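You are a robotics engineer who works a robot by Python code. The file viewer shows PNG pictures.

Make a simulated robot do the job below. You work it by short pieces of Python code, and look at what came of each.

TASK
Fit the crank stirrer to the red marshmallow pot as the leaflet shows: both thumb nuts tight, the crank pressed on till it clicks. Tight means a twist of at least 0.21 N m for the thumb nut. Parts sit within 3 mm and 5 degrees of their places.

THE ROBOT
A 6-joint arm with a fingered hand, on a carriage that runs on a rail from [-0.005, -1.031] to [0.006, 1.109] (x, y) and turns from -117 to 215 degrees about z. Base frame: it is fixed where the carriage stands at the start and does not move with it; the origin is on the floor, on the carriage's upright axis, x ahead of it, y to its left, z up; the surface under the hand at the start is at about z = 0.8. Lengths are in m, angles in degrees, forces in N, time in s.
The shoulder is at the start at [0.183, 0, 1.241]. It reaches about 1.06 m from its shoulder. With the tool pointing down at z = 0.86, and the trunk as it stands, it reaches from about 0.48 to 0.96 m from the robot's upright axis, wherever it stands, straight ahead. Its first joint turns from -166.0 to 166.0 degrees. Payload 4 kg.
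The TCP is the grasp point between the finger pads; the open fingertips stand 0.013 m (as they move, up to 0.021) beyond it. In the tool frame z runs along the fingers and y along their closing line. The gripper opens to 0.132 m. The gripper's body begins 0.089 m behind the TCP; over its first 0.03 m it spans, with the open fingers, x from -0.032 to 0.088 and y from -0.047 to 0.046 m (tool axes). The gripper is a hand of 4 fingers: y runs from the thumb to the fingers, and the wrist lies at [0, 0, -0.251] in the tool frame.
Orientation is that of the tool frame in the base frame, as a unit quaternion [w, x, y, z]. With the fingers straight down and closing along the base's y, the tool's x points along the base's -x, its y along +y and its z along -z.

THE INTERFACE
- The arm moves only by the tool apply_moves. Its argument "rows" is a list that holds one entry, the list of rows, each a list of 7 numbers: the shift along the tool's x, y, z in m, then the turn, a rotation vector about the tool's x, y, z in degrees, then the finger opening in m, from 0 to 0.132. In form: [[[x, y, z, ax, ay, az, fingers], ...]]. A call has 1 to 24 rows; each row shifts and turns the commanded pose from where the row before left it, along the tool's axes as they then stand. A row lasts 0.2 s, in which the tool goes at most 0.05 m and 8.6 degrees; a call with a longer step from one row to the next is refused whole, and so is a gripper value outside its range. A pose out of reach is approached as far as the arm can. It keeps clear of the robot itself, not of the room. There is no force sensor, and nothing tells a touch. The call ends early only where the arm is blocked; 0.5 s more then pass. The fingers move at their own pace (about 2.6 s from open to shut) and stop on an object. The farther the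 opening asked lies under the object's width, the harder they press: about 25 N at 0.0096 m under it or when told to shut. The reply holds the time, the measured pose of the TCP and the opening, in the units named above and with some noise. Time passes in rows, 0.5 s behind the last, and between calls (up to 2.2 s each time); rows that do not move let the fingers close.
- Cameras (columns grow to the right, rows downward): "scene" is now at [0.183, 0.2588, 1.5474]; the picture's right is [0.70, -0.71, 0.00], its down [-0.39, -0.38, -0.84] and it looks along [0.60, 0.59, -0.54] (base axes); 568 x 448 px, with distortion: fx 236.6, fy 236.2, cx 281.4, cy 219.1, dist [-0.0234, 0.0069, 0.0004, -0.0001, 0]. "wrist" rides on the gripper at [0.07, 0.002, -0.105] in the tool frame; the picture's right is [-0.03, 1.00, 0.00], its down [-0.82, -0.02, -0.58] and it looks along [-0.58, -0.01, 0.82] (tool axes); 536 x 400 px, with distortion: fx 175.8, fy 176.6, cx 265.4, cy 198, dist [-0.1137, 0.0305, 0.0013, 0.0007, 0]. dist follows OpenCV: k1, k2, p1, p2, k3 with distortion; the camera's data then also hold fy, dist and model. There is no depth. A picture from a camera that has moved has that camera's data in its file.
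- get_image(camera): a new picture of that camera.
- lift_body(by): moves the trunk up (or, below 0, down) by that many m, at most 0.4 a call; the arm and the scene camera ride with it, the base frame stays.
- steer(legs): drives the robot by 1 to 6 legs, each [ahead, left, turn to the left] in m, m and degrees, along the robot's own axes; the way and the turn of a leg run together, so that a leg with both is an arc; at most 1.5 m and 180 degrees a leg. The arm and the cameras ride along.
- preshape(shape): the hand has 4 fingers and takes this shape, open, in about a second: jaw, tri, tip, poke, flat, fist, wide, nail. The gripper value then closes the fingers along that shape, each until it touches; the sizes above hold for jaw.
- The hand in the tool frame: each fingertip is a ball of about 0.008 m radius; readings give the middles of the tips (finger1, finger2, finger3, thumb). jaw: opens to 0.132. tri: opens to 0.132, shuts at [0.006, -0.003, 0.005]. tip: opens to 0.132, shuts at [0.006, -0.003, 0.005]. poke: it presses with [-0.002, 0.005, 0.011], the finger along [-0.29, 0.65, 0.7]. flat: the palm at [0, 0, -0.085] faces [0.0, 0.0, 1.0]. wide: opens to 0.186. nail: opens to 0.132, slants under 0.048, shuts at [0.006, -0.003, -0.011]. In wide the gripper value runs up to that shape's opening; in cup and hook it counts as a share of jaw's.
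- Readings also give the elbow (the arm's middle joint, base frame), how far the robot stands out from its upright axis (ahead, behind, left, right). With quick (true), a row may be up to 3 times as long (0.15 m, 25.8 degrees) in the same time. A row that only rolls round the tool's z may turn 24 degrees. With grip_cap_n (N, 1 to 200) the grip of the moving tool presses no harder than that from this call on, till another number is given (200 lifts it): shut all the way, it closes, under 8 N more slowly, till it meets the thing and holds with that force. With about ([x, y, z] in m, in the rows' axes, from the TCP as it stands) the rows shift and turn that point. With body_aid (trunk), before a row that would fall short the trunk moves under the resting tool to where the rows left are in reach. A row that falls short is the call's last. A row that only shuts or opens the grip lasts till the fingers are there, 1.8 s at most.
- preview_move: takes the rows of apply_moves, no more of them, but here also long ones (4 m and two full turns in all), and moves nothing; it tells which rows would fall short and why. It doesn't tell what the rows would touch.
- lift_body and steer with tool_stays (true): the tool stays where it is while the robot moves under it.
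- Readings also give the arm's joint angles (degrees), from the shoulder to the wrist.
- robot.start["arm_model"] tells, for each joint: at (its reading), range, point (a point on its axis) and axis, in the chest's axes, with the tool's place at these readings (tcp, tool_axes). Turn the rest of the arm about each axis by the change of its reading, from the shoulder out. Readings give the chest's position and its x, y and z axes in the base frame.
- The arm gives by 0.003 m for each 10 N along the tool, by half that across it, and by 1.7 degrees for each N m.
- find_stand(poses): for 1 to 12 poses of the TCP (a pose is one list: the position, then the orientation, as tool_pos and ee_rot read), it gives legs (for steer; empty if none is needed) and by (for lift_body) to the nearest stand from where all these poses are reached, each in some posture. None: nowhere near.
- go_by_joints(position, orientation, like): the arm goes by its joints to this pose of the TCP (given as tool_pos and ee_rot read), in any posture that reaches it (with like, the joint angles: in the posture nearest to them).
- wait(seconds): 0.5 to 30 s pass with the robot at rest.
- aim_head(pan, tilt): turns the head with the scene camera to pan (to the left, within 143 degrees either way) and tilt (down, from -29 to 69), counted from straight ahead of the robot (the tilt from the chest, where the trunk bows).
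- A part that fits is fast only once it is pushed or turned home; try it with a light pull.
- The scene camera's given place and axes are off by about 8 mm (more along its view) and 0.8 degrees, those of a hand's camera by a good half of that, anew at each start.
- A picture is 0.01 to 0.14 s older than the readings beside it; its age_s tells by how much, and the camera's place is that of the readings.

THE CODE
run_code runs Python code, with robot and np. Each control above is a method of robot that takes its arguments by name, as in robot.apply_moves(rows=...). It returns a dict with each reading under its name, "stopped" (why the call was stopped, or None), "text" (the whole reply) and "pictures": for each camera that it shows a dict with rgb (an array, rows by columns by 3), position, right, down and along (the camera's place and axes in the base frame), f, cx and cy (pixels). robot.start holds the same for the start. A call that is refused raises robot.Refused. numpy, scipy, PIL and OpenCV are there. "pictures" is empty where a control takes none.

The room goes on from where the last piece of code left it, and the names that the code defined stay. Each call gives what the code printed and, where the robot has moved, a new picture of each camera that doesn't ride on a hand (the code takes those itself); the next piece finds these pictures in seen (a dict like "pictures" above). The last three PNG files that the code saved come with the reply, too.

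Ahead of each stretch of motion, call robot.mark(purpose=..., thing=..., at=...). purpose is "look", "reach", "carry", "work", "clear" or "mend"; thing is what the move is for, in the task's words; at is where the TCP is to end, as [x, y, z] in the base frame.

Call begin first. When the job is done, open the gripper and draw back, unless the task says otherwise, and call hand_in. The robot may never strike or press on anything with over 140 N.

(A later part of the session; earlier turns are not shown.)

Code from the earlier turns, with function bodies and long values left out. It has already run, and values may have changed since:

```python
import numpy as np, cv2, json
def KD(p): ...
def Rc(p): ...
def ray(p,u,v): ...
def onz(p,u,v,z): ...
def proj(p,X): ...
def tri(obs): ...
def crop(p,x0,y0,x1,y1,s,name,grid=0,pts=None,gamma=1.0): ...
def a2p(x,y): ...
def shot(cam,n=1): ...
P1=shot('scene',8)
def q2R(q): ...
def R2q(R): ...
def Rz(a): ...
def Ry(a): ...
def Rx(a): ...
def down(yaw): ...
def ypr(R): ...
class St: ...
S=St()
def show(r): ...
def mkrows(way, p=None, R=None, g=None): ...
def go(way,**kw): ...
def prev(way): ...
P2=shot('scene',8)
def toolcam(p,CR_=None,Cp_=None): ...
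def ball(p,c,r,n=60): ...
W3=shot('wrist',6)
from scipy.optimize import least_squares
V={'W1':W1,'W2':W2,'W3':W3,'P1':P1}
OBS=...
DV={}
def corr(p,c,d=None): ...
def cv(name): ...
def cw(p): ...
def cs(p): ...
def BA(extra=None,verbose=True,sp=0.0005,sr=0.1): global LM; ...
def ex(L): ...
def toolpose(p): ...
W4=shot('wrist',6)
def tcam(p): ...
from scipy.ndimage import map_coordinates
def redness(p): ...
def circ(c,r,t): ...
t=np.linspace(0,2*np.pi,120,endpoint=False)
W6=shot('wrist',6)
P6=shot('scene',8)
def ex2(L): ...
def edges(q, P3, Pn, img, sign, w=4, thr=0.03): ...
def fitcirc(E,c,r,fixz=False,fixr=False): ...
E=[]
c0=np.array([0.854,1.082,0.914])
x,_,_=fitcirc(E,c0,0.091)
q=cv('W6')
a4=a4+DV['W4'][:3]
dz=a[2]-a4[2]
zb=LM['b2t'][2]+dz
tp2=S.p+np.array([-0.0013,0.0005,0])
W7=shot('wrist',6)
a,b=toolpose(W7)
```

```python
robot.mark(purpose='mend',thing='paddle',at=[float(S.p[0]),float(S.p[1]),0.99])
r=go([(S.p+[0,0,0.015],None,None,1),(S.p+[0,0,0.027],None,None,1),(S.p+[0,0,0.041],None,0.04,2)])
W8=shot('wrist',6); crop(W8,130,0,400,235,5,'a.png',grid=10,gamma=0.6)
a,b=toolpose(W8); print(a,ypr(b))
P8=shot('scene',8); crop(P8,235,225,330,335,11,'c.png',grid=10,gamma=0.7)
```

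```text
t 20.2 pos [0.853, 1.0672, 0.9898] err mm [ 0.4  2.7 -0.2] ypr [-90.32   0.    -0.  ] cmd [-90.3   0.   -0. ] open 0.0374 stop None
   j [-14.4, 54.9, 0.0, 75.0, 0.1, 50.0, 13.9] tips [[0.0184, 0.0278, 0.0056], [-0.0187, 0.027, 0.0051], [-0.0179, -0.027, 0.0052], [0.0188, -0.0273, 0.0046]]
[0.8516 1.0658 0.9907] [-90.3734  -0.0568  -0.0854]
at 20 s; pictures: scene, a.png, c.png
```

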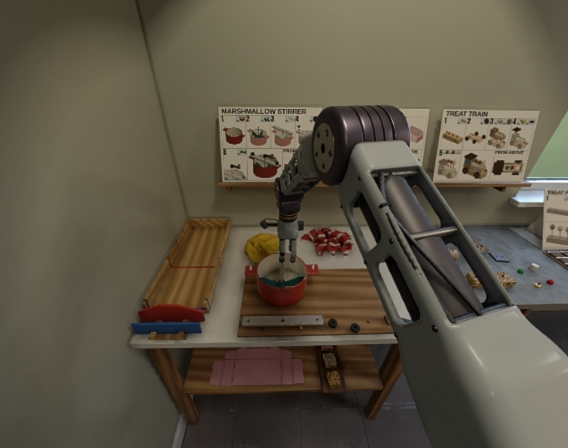

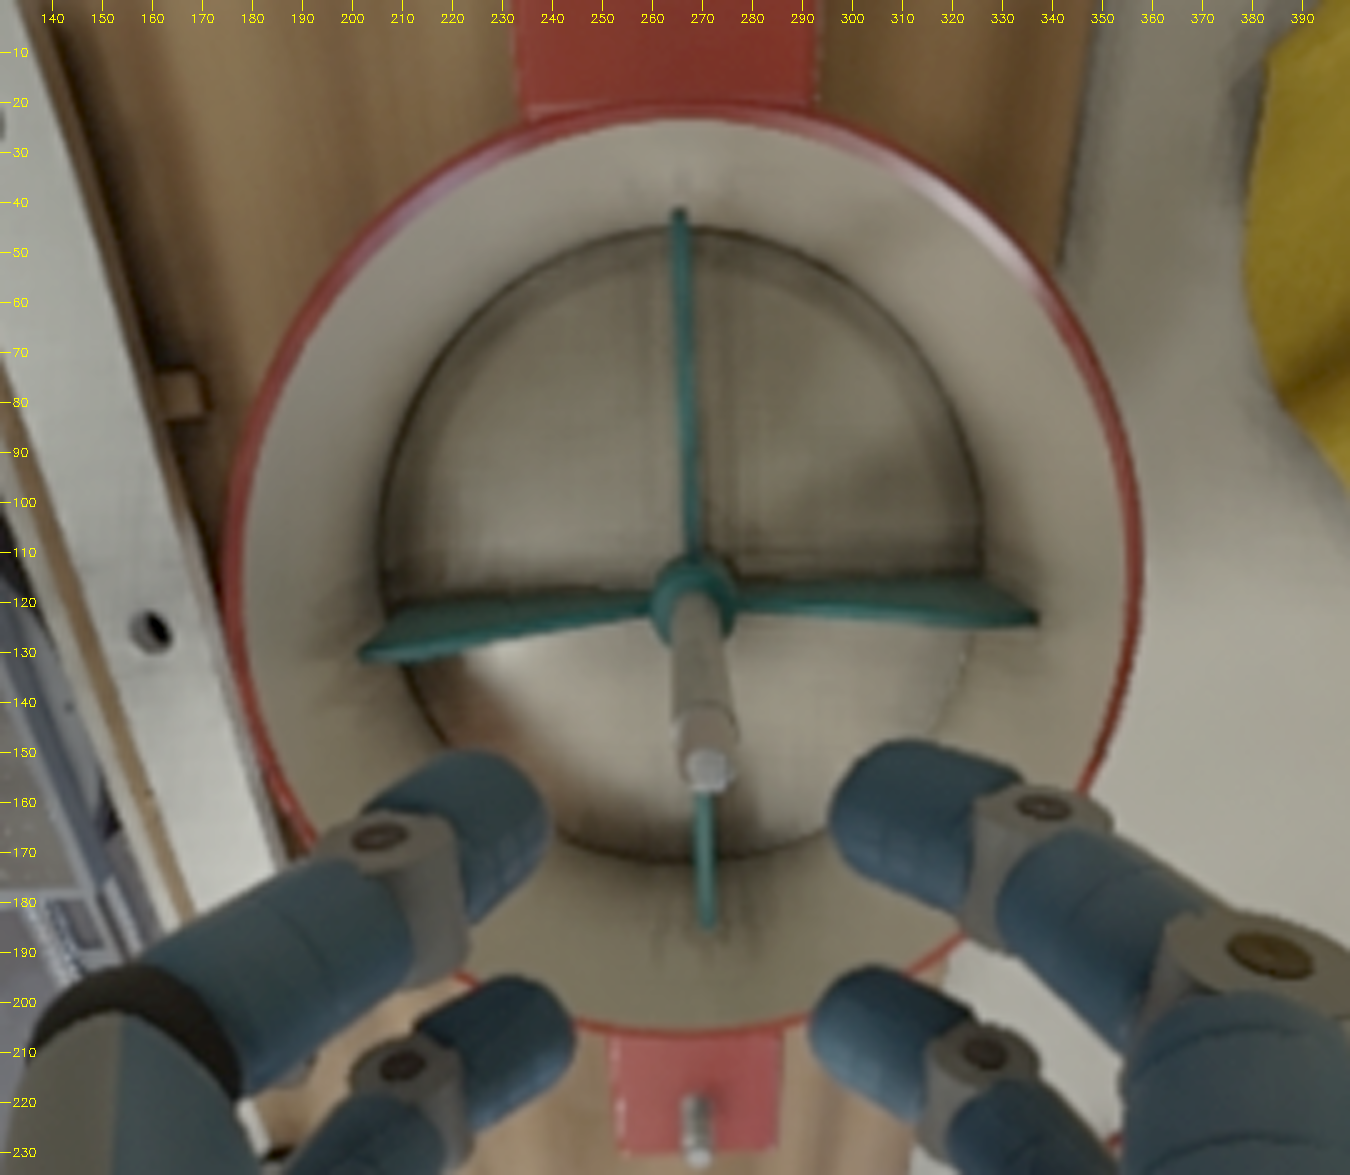

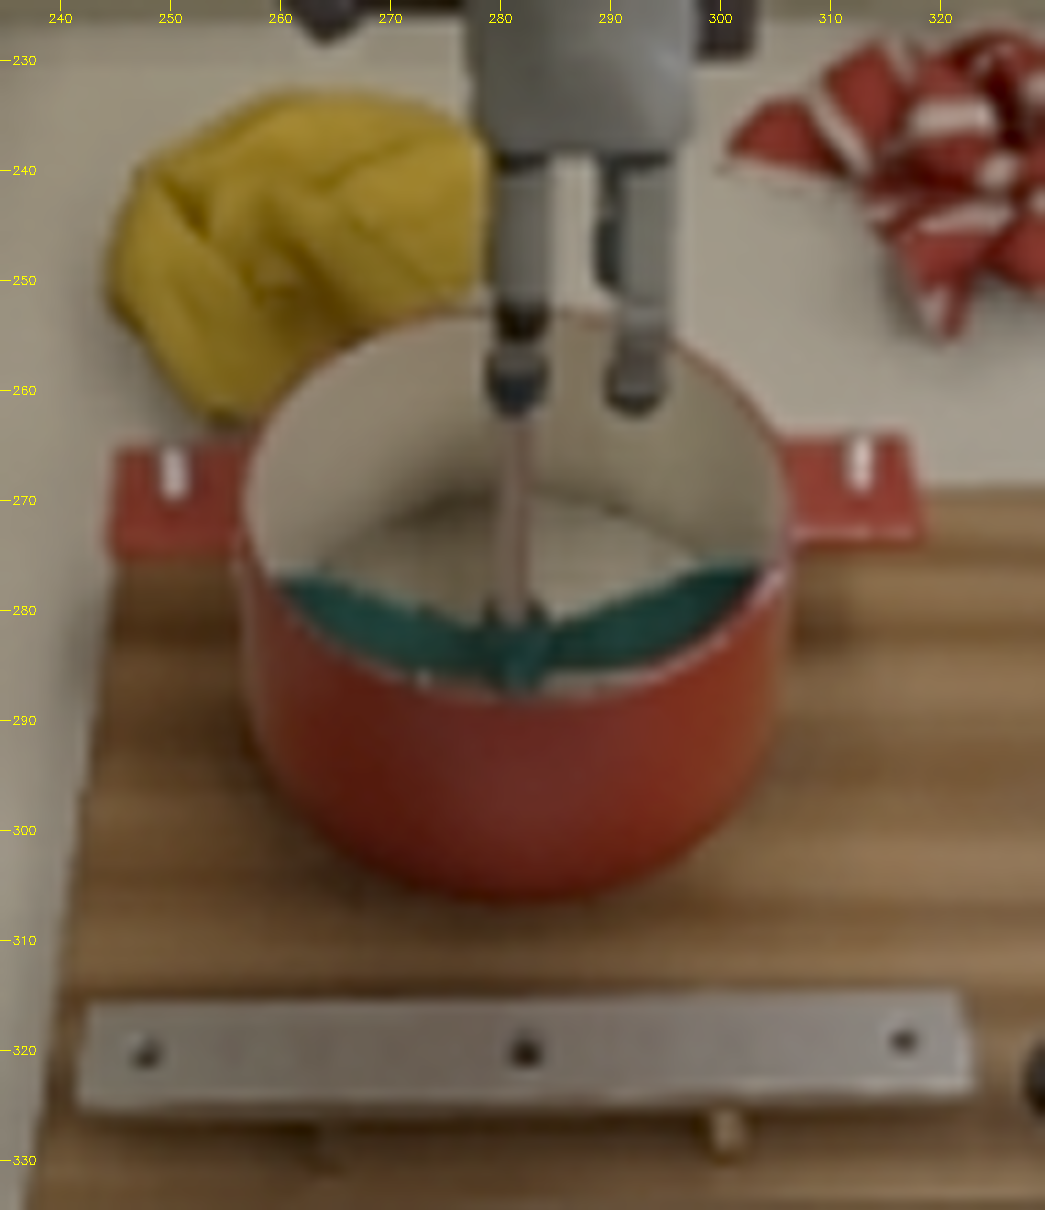

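```python
V['W8']=W8
del OBS['sLtop'],OBS['sRtop']
OBS['hC']['W8']=(159.8,126)
crop(W8,235,100,305,260,8,'a.png',grid=10,gamma=0.7)
crop(W8,100,0,420,300,4,'b.png',grid=10,gamma=0.7)
BA(ex,verbose=False)
def potfit(nm,c,zr=0.9145):
    q=cv(nm) if isinstance(nm,str) else nm
    c=np.array([c[0],c[1],zr])
    for it in range(2):
        e=edges(q,circ(c,0.0905,t),circ(c,0.095,t),q['rgb'][...,1].astype(float),-1,w=5-2*it,thr=6)
        x,m,n=fitcirc([(q,e)],c,0.0905,fixz=True); c=x[:3].copy(); c[2]=zr
    return x[[0,1,3]],m,n
print('W6',potfit('W6',[0.85,1.083]))
print('W8',potfit('W8',[0.853,1.083]))
print('W7',potfit(cw(W7),[0.853,1.083]))
q=cv('W8')
c=np.array([0.853,1.083,0.818])
g=cv2.GaussianBlur(q['rgb'][...,1].astype(float),(0,0),0.8)
print('top',onz(q,271,153.5,0.9615),'hub',onz(q,268.3,123,0.848))
for uv in [(265.4,41.2),(201.5,130.5),(337.3,123.5),(271,185.3)]: print(onz(q,*uv,0.870))
```

```text
wrist mm [-0.66  0.97  0.06] deg [-0.5   0.21 -0.05] sd [0.83 1.76 2.35] [0.13 0.12 0.16] tool-frame mm [-0.81 -0.68 -0.51]
scene mm [-8.25  4.4  -1.67] deg [0.27 0.79 0.04] cost 30.622135845827554
W6 (array([0.8502, 1.084 , 0.0904]), np.float64(0.13220001774629647), 86)
W8 (array([0.8531, 1.0829, 0.0903]), np.float64(0.11061783497816335), 85)
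W7 (array([0.8539, 1.0842, 0.0899]), np.float64(0.10524546218641795), 87)
top [0.8565 1.0825 0.9615] hub [0.8562 1.0814 0.848 ]
[0.8547 1.1685 0.87  ]
[0.7708 1.0809 0.87  ]
[0.9423 1.0846 0.87  ]
[0.8581 0.9961 0.87  ]
at 20 s; pictures: a.png, b.png
```

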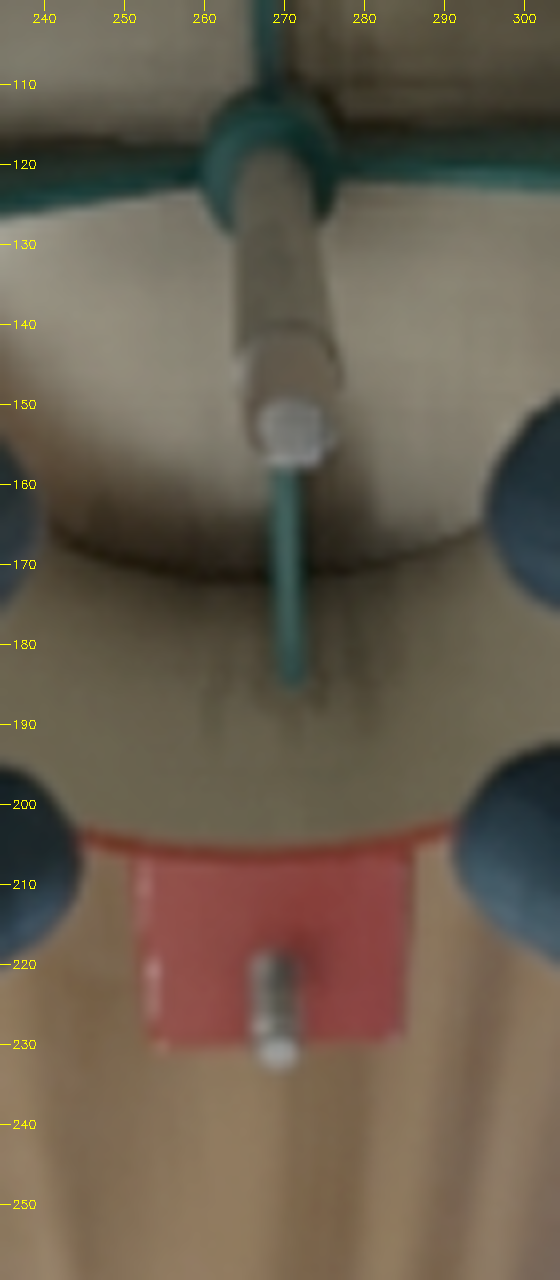

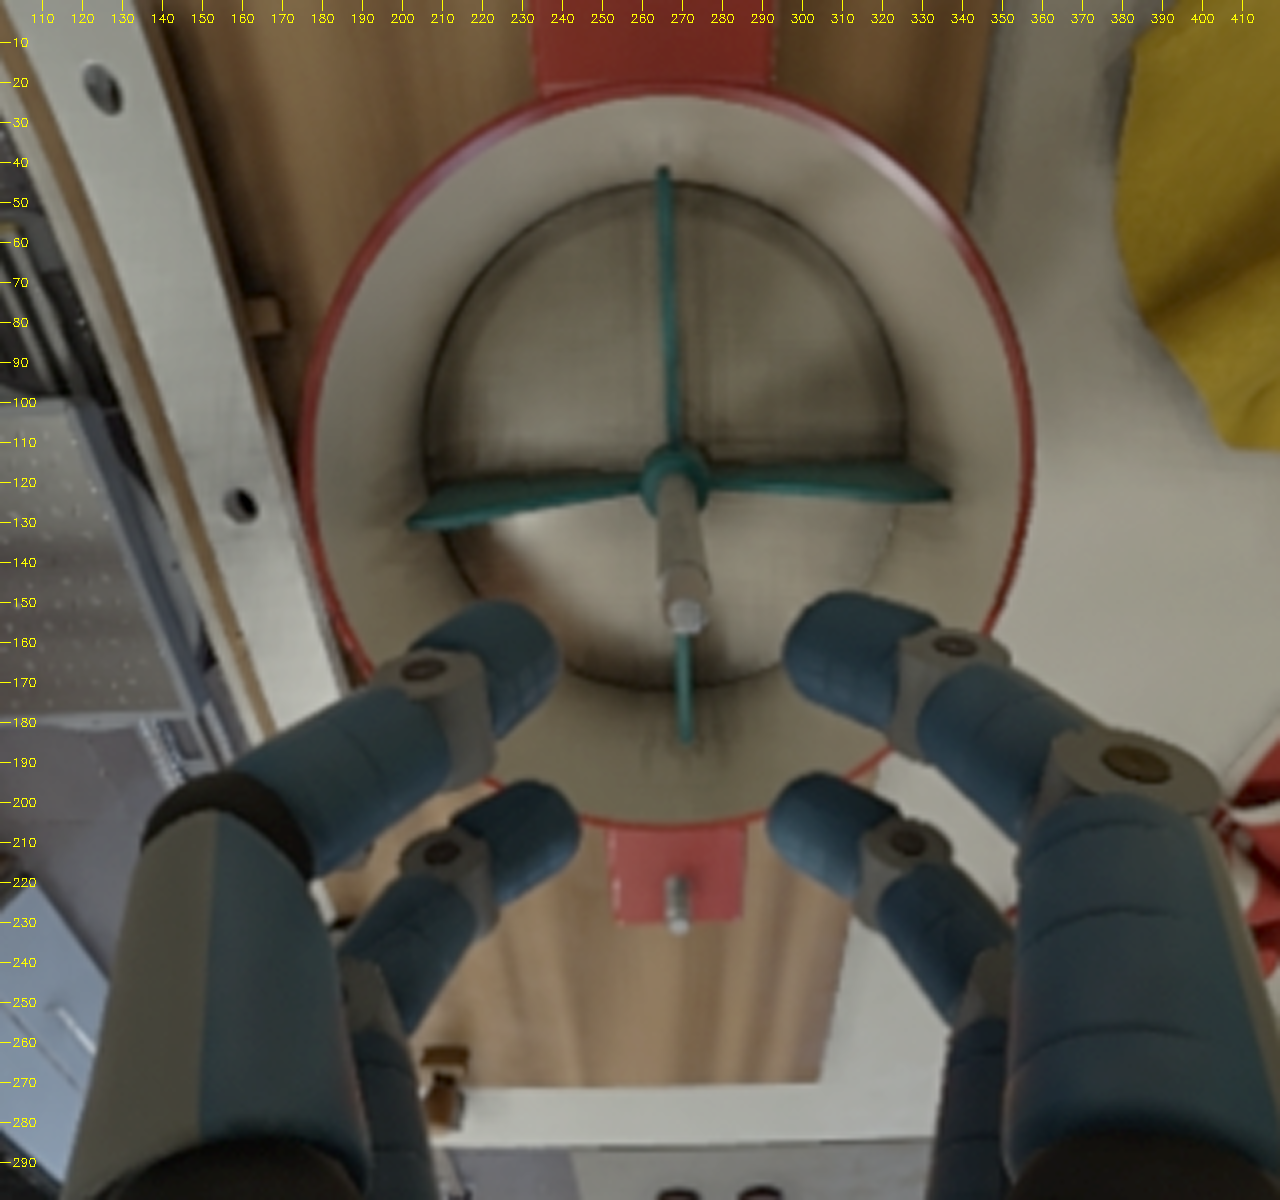

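```python
OBS['hL']['W8']=(125,21.7); OBS['boardBR']['W8']=(303.6,270)
BA(ex,verbose=False)
print(potfit('W8',[0.853,1.083]),DV['W8'])
robot.mark(purpose='mend',thing='paddle',at=[0.853,1.065,0.912])
tgt=S.p+np.array([0.0005,0,0]); tgt[2]=0.912
r=go([(tgt+[0,0,0.02],None,0.035,4),(tgt,None,0.035,2)])
W9=shot('wrist',6); crop(W9,110,0,420,290,4.5,'a.png',grid=10,gamma=0.6)
a,b=toolpose(W9); print(a,ypr(b))
q=cw(W9); print(potfit(q,[0.853,1.083]))
```

```text
wrist mm [-0.84  1.06  0.21] deg [-0.44  0.24 -0.12] sd [0.82 1.76 2.35] [0.12 0.12 0.15] tool-frame mm [-0.96 -0.86 -0.45]
scene mm [-7.92  4.13 -1.71] deg [ 0.24  0.76 -0.01] cost 32.55494777579143
(array([0.8531, 1.0834, 0.0901]), np.float64(0.12598619182078996), 86) [ 0.0001  0.0002 -0.0001  0.0017 -0.0002  0.001 ]
t 21.6 pos [0.8531, 1.0637, 0.911] err mm [-0.  -0.8 -1. ] ypr [-90.49   0.08  -0.08] cmd [-90.3   0.   -0. ] open 0.0343 stop None
   j [-14.2, 61.9, 0.0, 74.0, 0.1, 44.1, 13.7] tips [[0.0176, 0.026, 0.005], [-0.018, 0.026, 0.0047], [-0.0182, -0.0249, 0.0056], [0.0193, -0.0255, 0.0047]]
[0.8518 1.0627 0.9119] [-90.4668  -0.0116  -0.0618]
(array([0.8538, 1.0833, 0.0886]), np.float64(0.1345824791882111), 37)
at 22 s; pictures: scene, a.png
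```

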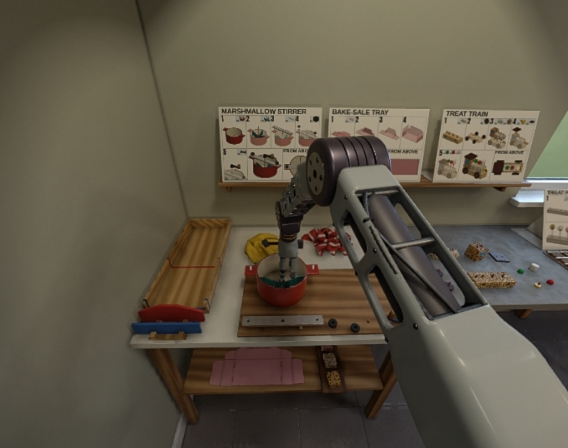

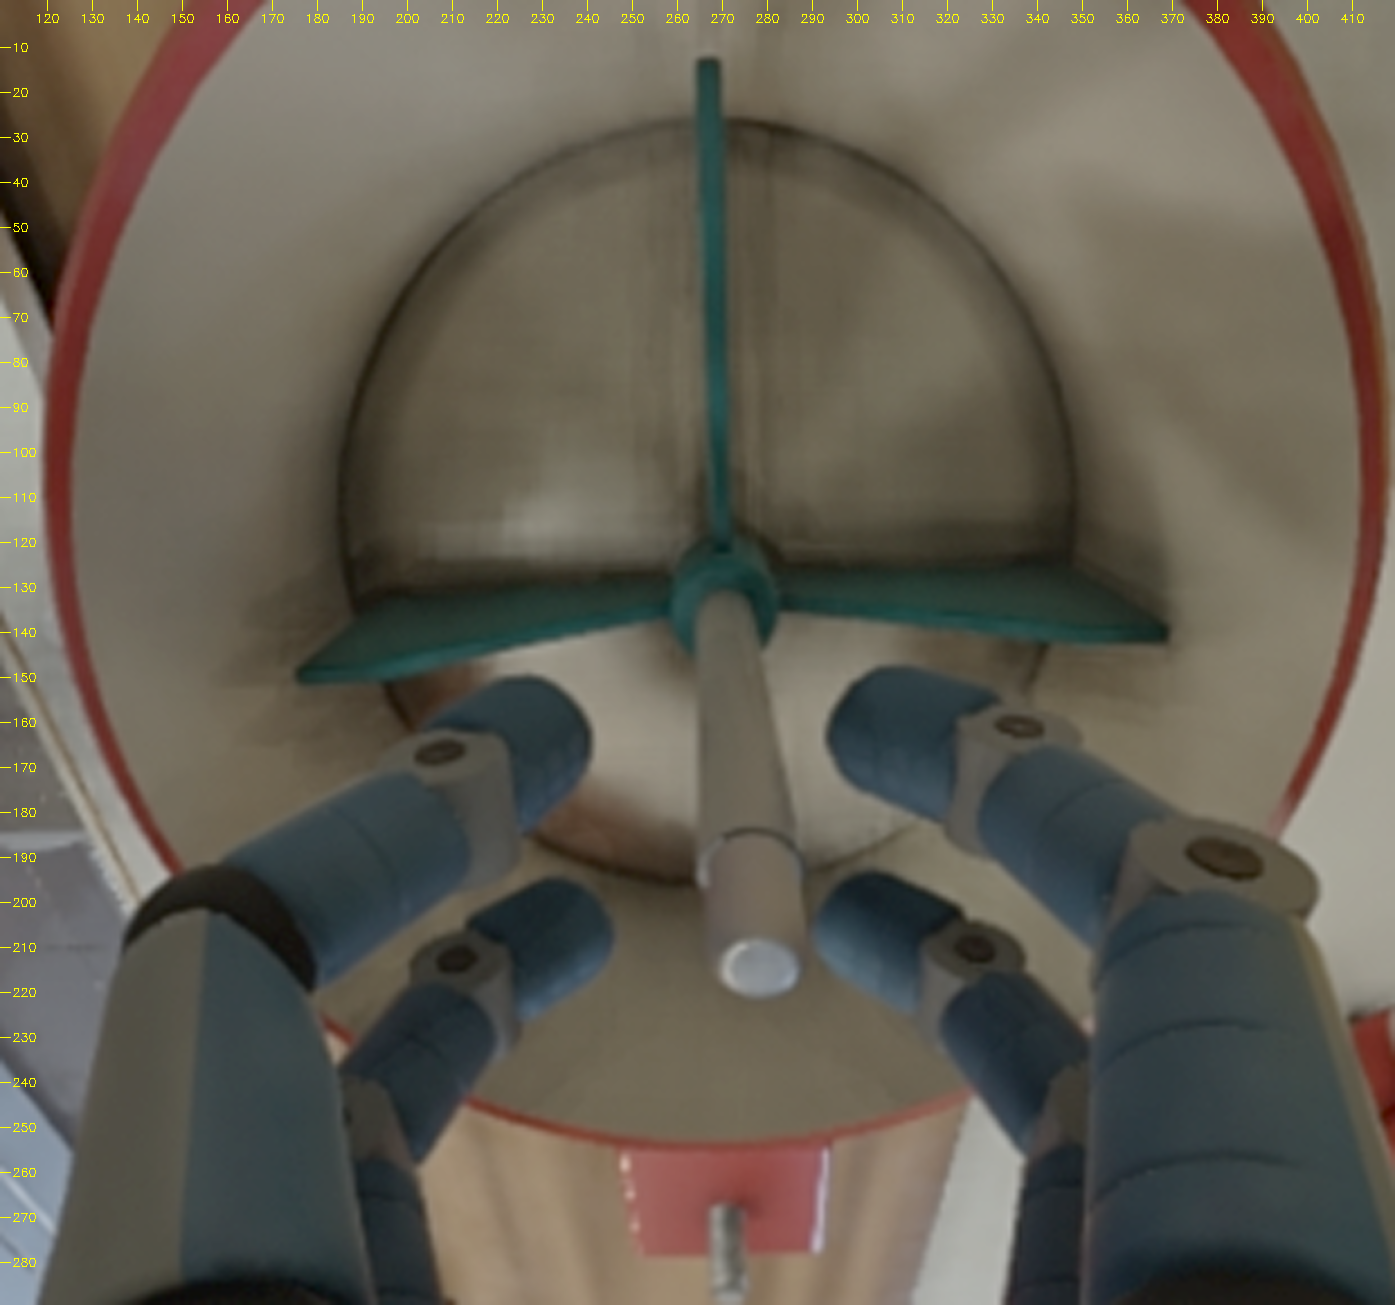

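```python
q=cw(W9)
for zr in (0.9125,0.913,0.9135): print(zr,potfit(q,[0.8535,1.083],zr),potfit('W8',[0.8535,1.083],zr)[0],potfit(cw(W7),[0.8535,1.083],zr)[0])
print('top',onz(q,278.2,214.7,0.9605),'hub',onz(q,270.5,135.5,0.847))
for uv in [(267,12.3),(175.3,150),(369.3,140.5)]: print(onz(q,*uv,0.869))
print(tri([(q,278.2,214.7),(cv('W8'),271,153.5)]))
print(proj(q,[[0.8538,1.0827,0.907]]), onz(q,267.1,163.7,0.907))
```

```text
0.9125 (array([0.8539, 1.0825, 0.0904]), np.float64(0.09699581287163361), 69) [0.8531 1.0828 0.0911] [0.8537 1.0837 0.0909]
0.913 (array([0.8539, 1.0827, 0.09  ]), np.float64(0.100454155988694), 69) [0.8531 1.083  0.0908] [0.8537 1.0838 0.0906]
0.9135 (array([0.8539, 1.0829, 0.0895]), np.float64(0.09265302366242428), 64) [0.8531 1.0831 0.0906] [0.8537 1.084  0.0903]
top [0.8574 1.0827 0.9605] hub [0.857  1.0834 0.847 ]
[0.8555 1.1684 0.869 ]
[0.7713 1.081  0.869 ]
[0.9431 1.0848 0.869 ]
(array([0.8569, 1.0822, 0.9601]), [array([-1.1 ,  0.12]), array([ 0.58, -0.07])])
[[268.0346 162.1436]] [0.8531 1.0816 0.907 ]
at 22 s; pictures: none, as the robot has not moved
```

```python
r=go([(S.p+[0.0008,0.0011,0],None,0.022,1),(None,None,0.016,1),(None,None,0.010,1),(None,None,0.010,1)],grip_cap_n=6)
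W10=shot('wrist',6); crop(W10,110,0,420,290,4.5,'a.png',grid=10,gamma=0.6)
a,b=toolpose(W10); print(a,ypr(b))
q=cw(W10); print(potfit(q,[0.853,1.083],0.913))
```

```text
t 23.7 pos [0.8535, 1.0658, 0.9115] err mm [-0.4  0.2 -0.5] ypr [-90.49   0.    -0.16] cmd [-90.3   0.   -0. ] open 0.0096 stop None
   j [-14.3, 62.1, 0.0, 73.7, 0.1, 44.2, 13.8] tips [[0.0183, 0.013, 0.005], [-0.0183, 0.0079, 0.0029], [-0.0183, -0.0069, 0.003], [0.0191, -0.0114, 0.0051]]
[0.8525 1.065  0.9117] [-90.4626   0.0035   0.0291]
(array([0.8535, 1.0838, 0.0907]), np.float64(0.1076842489922819), 66)
at 24 s; pictures: scene, a.png
```

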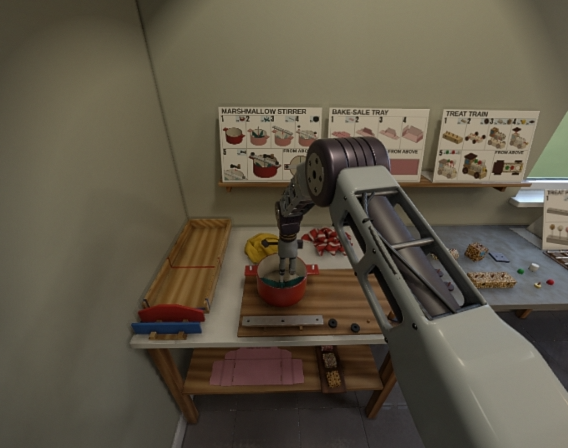

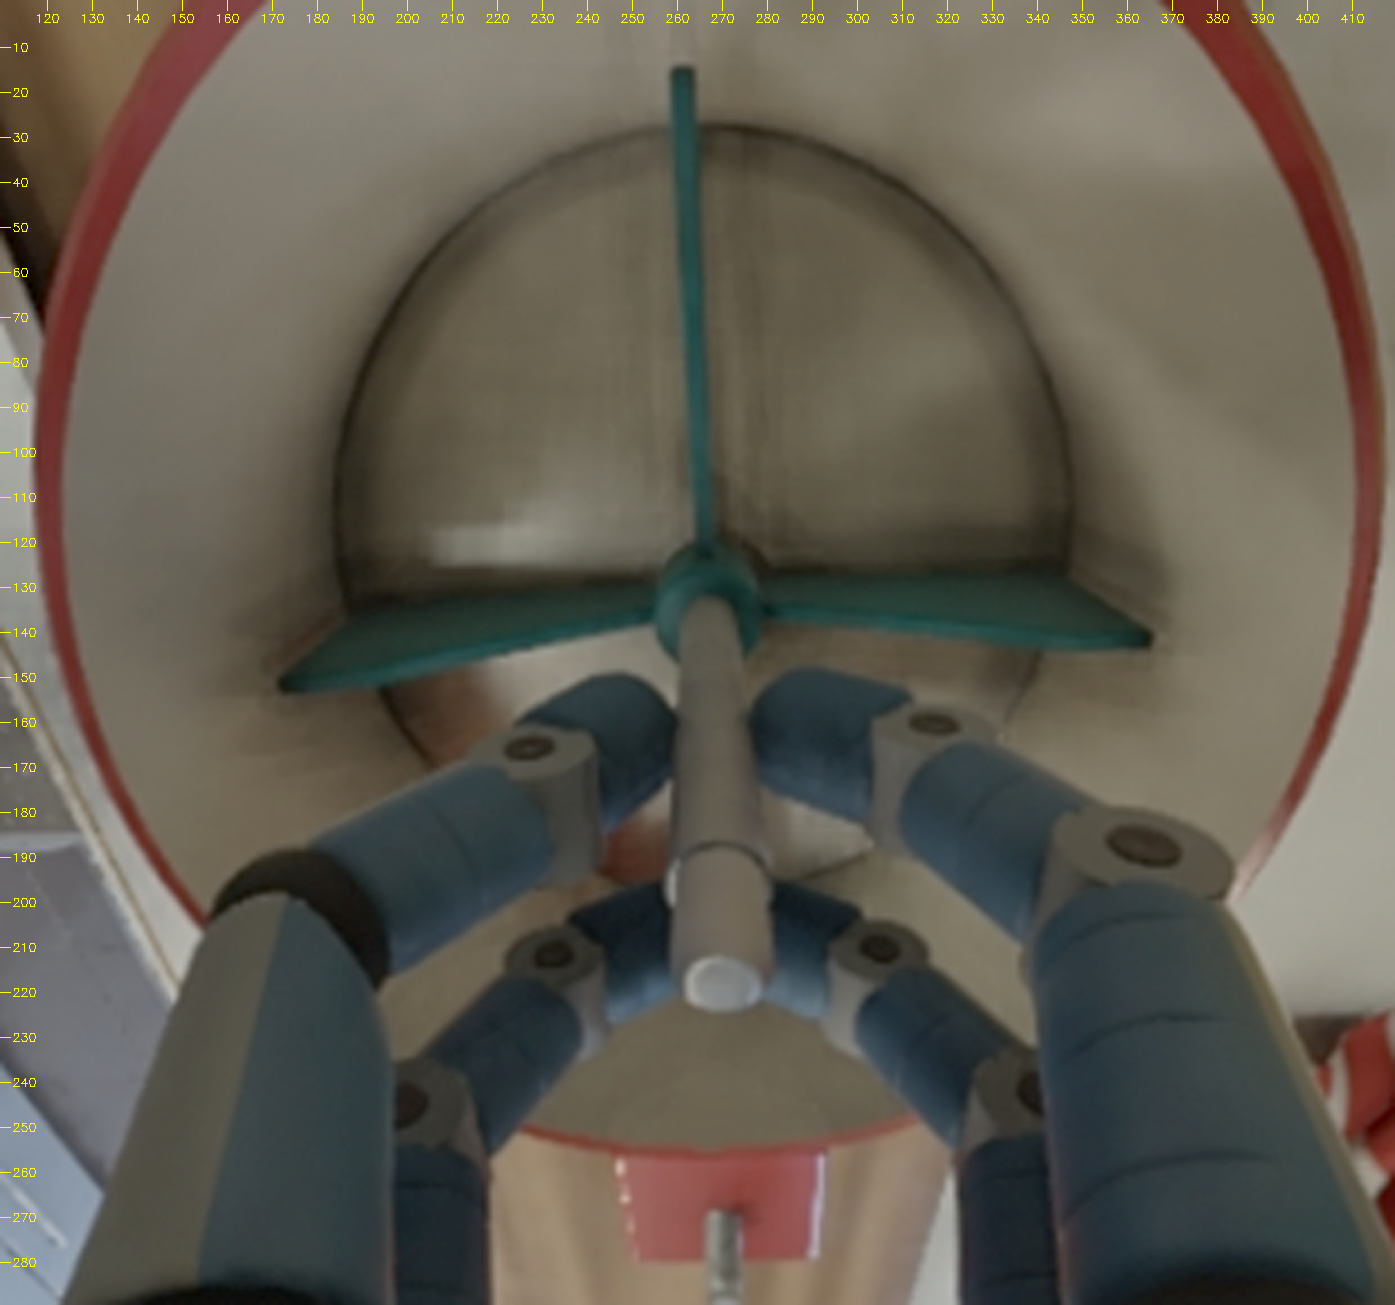

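```python
print('top',onz(q,270.3,218.2,0.9605),'hub',onz(q,267,137,0.847))
B=[onz(q,*uv,0.869) for uv in [(261.3,14.3),(171.7,152),(365.7,141.3)]]
print(B,(B[1]+B[2])/2,np.degrees(np.arctan2(*(B[2]-B[1])[[1,0]])))
crop(W10,235,245,305,320,14,'a.png',grid=10,gamma=0.7)
print(onz(q,270.2,270.5,0.912),onz(cv('W8'),268.7,220.5,0.912))
```

```text
top [0.8547 1.0831 0.9605] hub [0.8543 1.0845 0.847 ]
[array([0.8526, 1.17  , 0.869 ]), array([0.7681, 1.0817, 0.869 ]), array([0.9405, 1.0864, 0.869 ])] [0.8543 1.0841 0.869 ] 1.5561418108713783
[0.8542 0.9643 0.912 ] [0.8536 0.9645 0.912 ]
at 24 s; pictures: a.png
```

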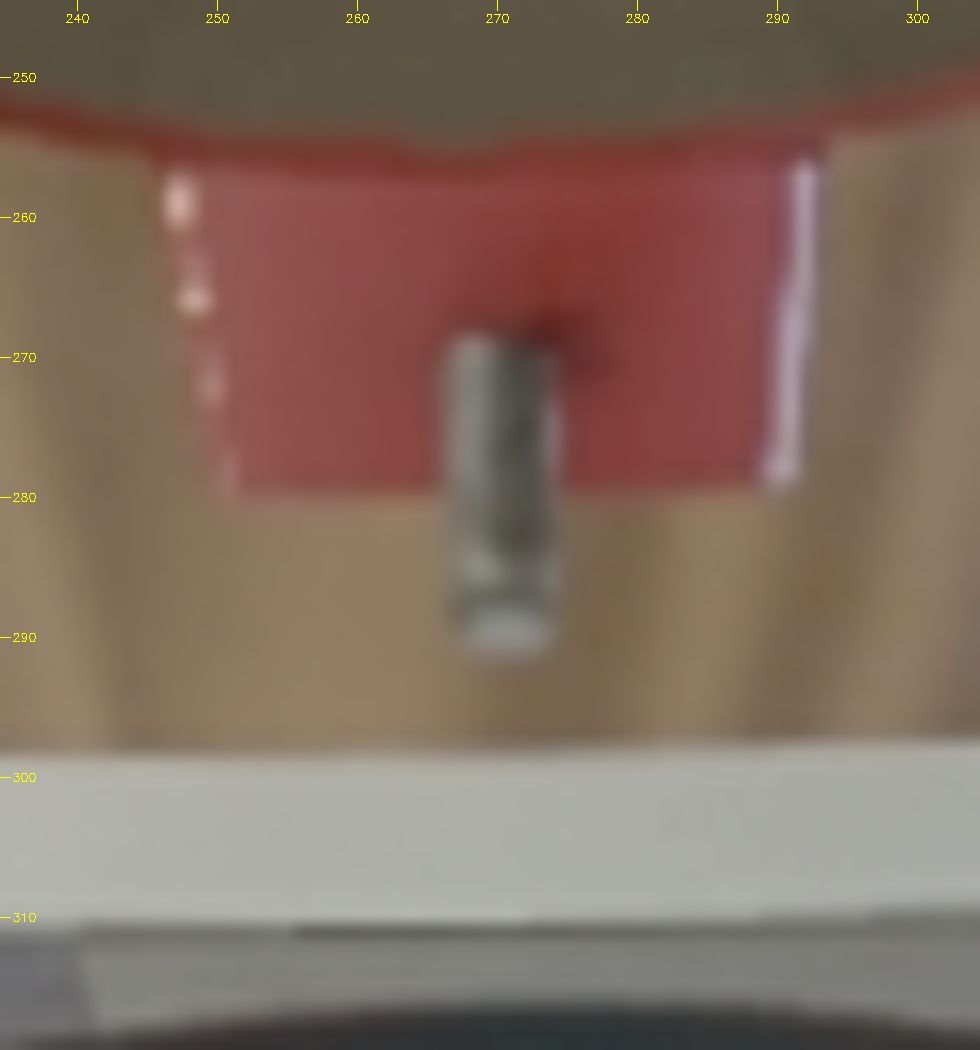

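```python
T=tcam(W4)
def onx(p,u,v,x):
    o,d=ray(p,u,v); return o+d*(x-o[0])/d[0]
for nm,uvs in (('open132',[(388.5,165),(407,196.5),(144.5,170.5)]),('open60',[(356.5,162),(398,194),(183,169)]),('open40',[(340,161),(385,191),(204,167)]),('open30',[(331,161),(210,167)])):
    for x in (0.027,0.030): print(nm,x,[onx(T,*uv,x) for uv in uvs])
crop(W3,280,130,450,340,6,'a.png',grid=10,gamma=0.5)
crop(P2,340,195,400,270,14,'b.png',grid=10,gamma=0.6)
crop(P1,295,205,375,275,14,'c.png',grid=10,gamma=0.6)
```

```text
open132 0.027 [array([ 0.027 ,  0.0718, -0.0155]), array([ 0.027 ,  0.0616, -0.0469]), array([ 0.027 , -0.0711, -0.0161])]
open132 0.03 [array([ 0.03  ,  0.0668, -0.0218]), array([ 0.03  ,  0.0573, -0.051 ]), array([ 0.03  , -0.066 , -0.0224])]
open60 0.027 [array([ 0.027 ,  0.0538, -0.0115]), array([ 0.027 ,  0.0586, -0.0449]), array([ 0.027 , -0.0469, -0.0164])]
open60 0.03 [array([ 0.03  ,  0.0501, -0.0182]), array([ 0.03  ,  0.0545, -0.0491]), array([ 0.03  , -0.0435, -0.0227])]
open40 0.027 [array([ 0.027 ,  0.0442, -0.0102]), array([ 0.027 ,  0.0538, -0.0424]), array([ 0.027 , -0.0349, -0.0148])]
open40 0.03 [array([ 0.03  ,  0.0412, -0.0169]), array([ 0.03  ,  0.0501, -0.0468]), array([ 0.03  , -0.0324, -0.0212])]
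open30 0.027 [array([ 0.027 ,  0.0388, -0.0101]), array([ 0.027 , -0.0313, -0.0151])]
open30 0.03 [array([ 0.03  ,  0.0361, -0.0169]), array([ 0.03  , -0.029 , -0.0215])]
at 24 s; pictures: a.png, b.png, c.png
```

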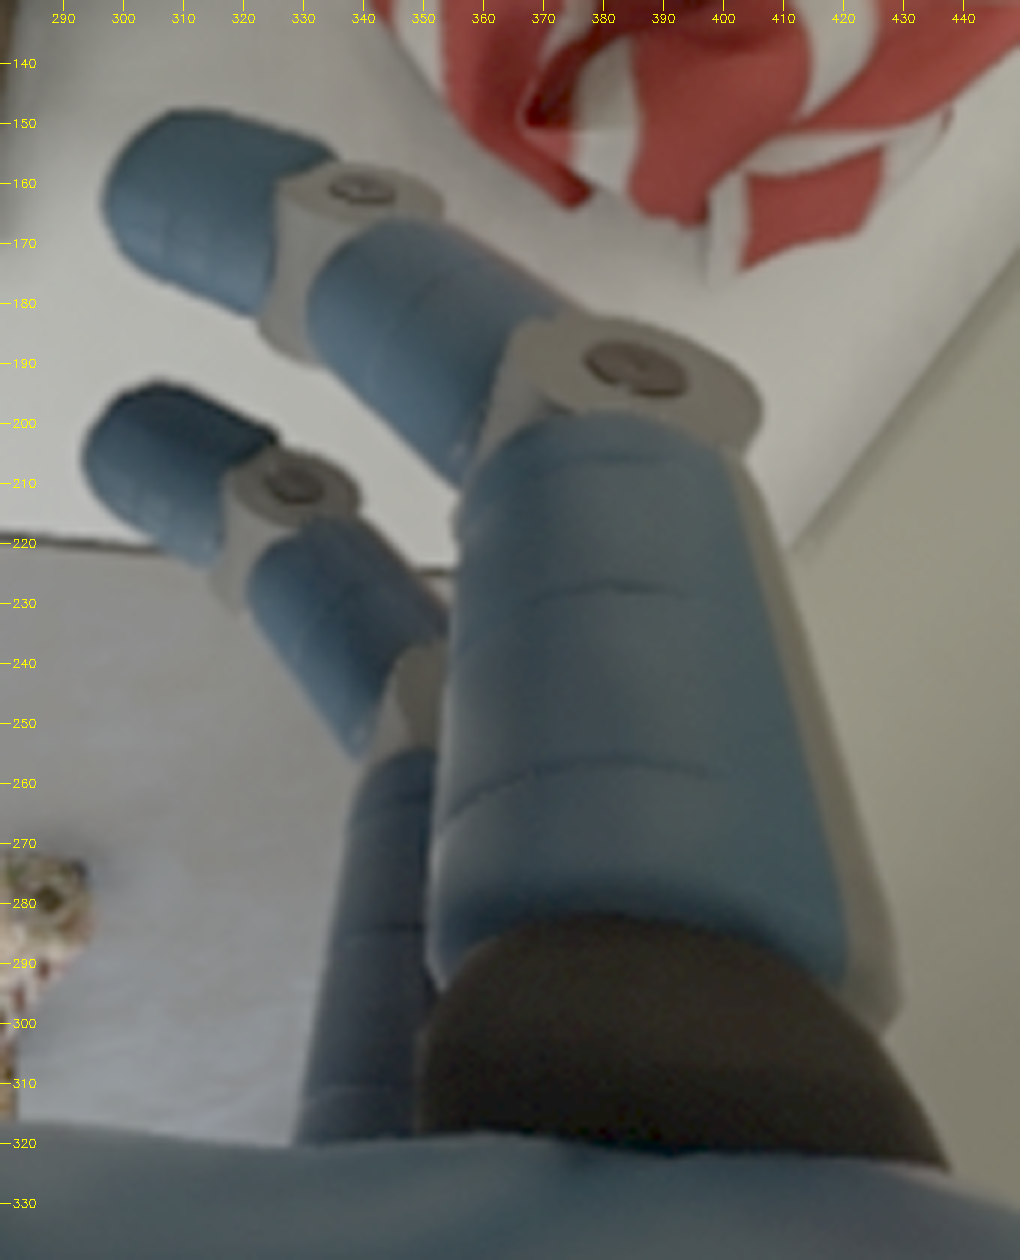

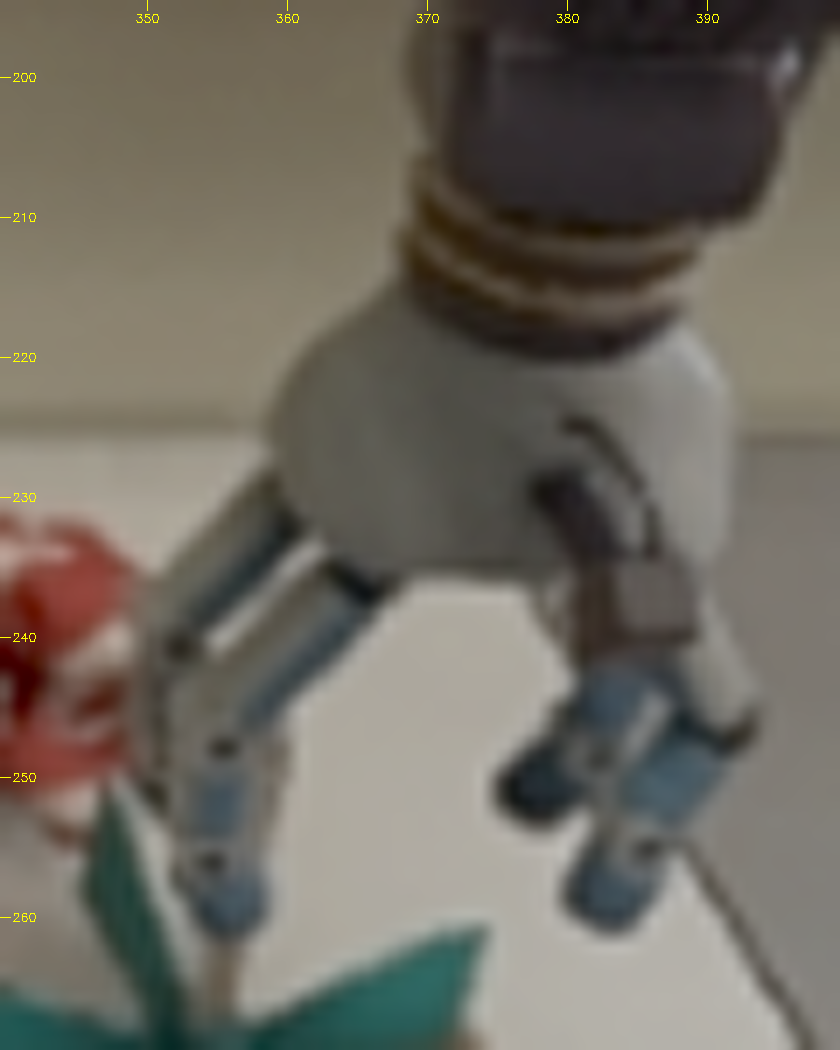

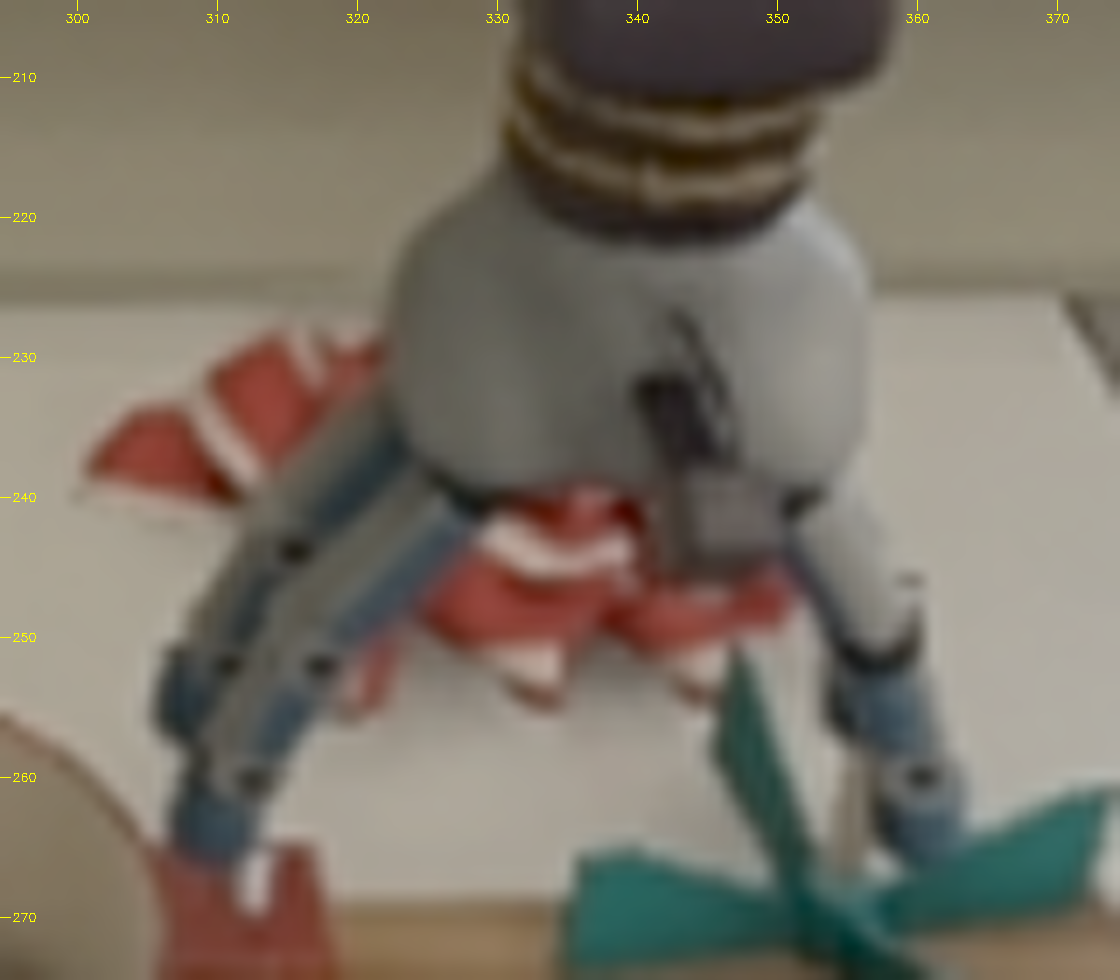

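```python
zb=LM['hC'][2]
print(LM['hL'],LM['hC'],LM['hR'])
for nm,uvs in (('W1',[(277,76.7),(277,99.5),(437.5,77),(427.5,99.5)]),('W6',[(139.5,15),(163.5,14.2)])):
    print(nm,[onz(cv(nm),*uv,zb) for uv in uvs])
print('blocks',[onz(cv('W1'),*uv,0.828) for uv in [(319.5,69),(325.5,69),(388.5,70),(394,70)]])
r=go([(S.p+[-0.0008,0,0],None,0.010,1),(None,None,0.03,1)])
robot.mark(purpose='clear',thing='paddle',at=[float(S.p[0]),float(S.p[1]),0.988])
p0=S.p.copy()
r=go([([p0[0],p0[1],0.988],None,0.045,3)])
W11=shot('wrist',6); crop(W11,130,0,400,245,5,'a.png',grid=10,gamma=0.6)
robot.mark(purpose='reach',thing='bridge',at=[0.691,1.103,0.837])
r=go([([0.80,1.078,0.99],None,0.056,2),([0.72,1.098,0.955],None,0.056,2),([0.693,1.103,0.92],None,0.056,1),([0.691,1.103,0.885],None,0.056,2)])
W12=shot('wrist',6); crop(W12,0,0,536,400,2.5,'w.png',grid=50,gamma=0.7)
a,b=toolpose(W12); print(a,ypr(b))
```

```text
[0.6955 1.1985 0.8339] [0.6953 1.0832 0.8338] [0.6951 0.9678 0.8338]
W1 [array([0.678 , 0.9495, 0.8338]), array([0.7121, 0.9493, 0.8338]), array([0.6793, 1.2166, 0.8338]), array([0.712 , 1.2166, 0.8338])]
W6 [array([0.6792, 1.2173, 0.8338]), array([0.7131, 1.2172, 0.8338])]
blocks [array([0.6683, 1.0184, 0.828 ]), array([0.6683, 1.0281, 0.828 ]), array([0.669 , 1.1336, 0.828 ]), array([0.6689, 1.1429, 0.828 ])]
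t 25.4 pos [0.8524, 1.0665, 0.9117] err mm [-0.7  0.9 -0.3] ypr [-90.49   0.    -0.16] cmd [-90.3   0.   -0. ] open 0.0303 stop None
   j [-14.4, 61.8, 0.0, 74.0, 0.1, 44.1, 13.9] tips [[0.018, 0.0239, 0.0053], [-0.0179, 0.0217, 0.0052], [-0.0174, -0.0215, 0.0051], [0.019, -0.0234, 0.0047]]
t 26.5 pos [0.8515, 1.0667, 0.9889] err mm [-1.6  1.1  0.9] ypr [-90.49   0.    -0.  ] cmd [-90.3   0.   -0. ] open 0.0456 stop None
   j [-14.4, 54.7, 0.0, 75.7, 0.1, 49.6, 13.9] tips [[0.0179, 0.03, 0.0047], [-0.0176, 0.0297, 0.0048], [-0.0174, -0.0306, 0.0044], [0.0184, -0.031, 0.0053]]
t 28.3 pos [0.6922, 1.1031, 0.8822] err mm [ 1.2  0.1 -2.8] ypr [-90.49   0.    -0.16] cmd [-90.3   0.   -0. ] open 0.0552 stop None
   j [-22.1, 52.6, 0.0, 105.1, 0.1, 22.4, 21.5] tips [[0.0174, 0.0365, 0.0054], [-0.018, 0.0362, 0.0053], [-0.0174, -0.0352, 0.0055], [0.0187, -0.0343, 0.0046]]
[0.6918 1.1012 0.8835] [-90.4341   0.033    0.0479]
at 28 s; pictures: scene, a.png, w.png
```

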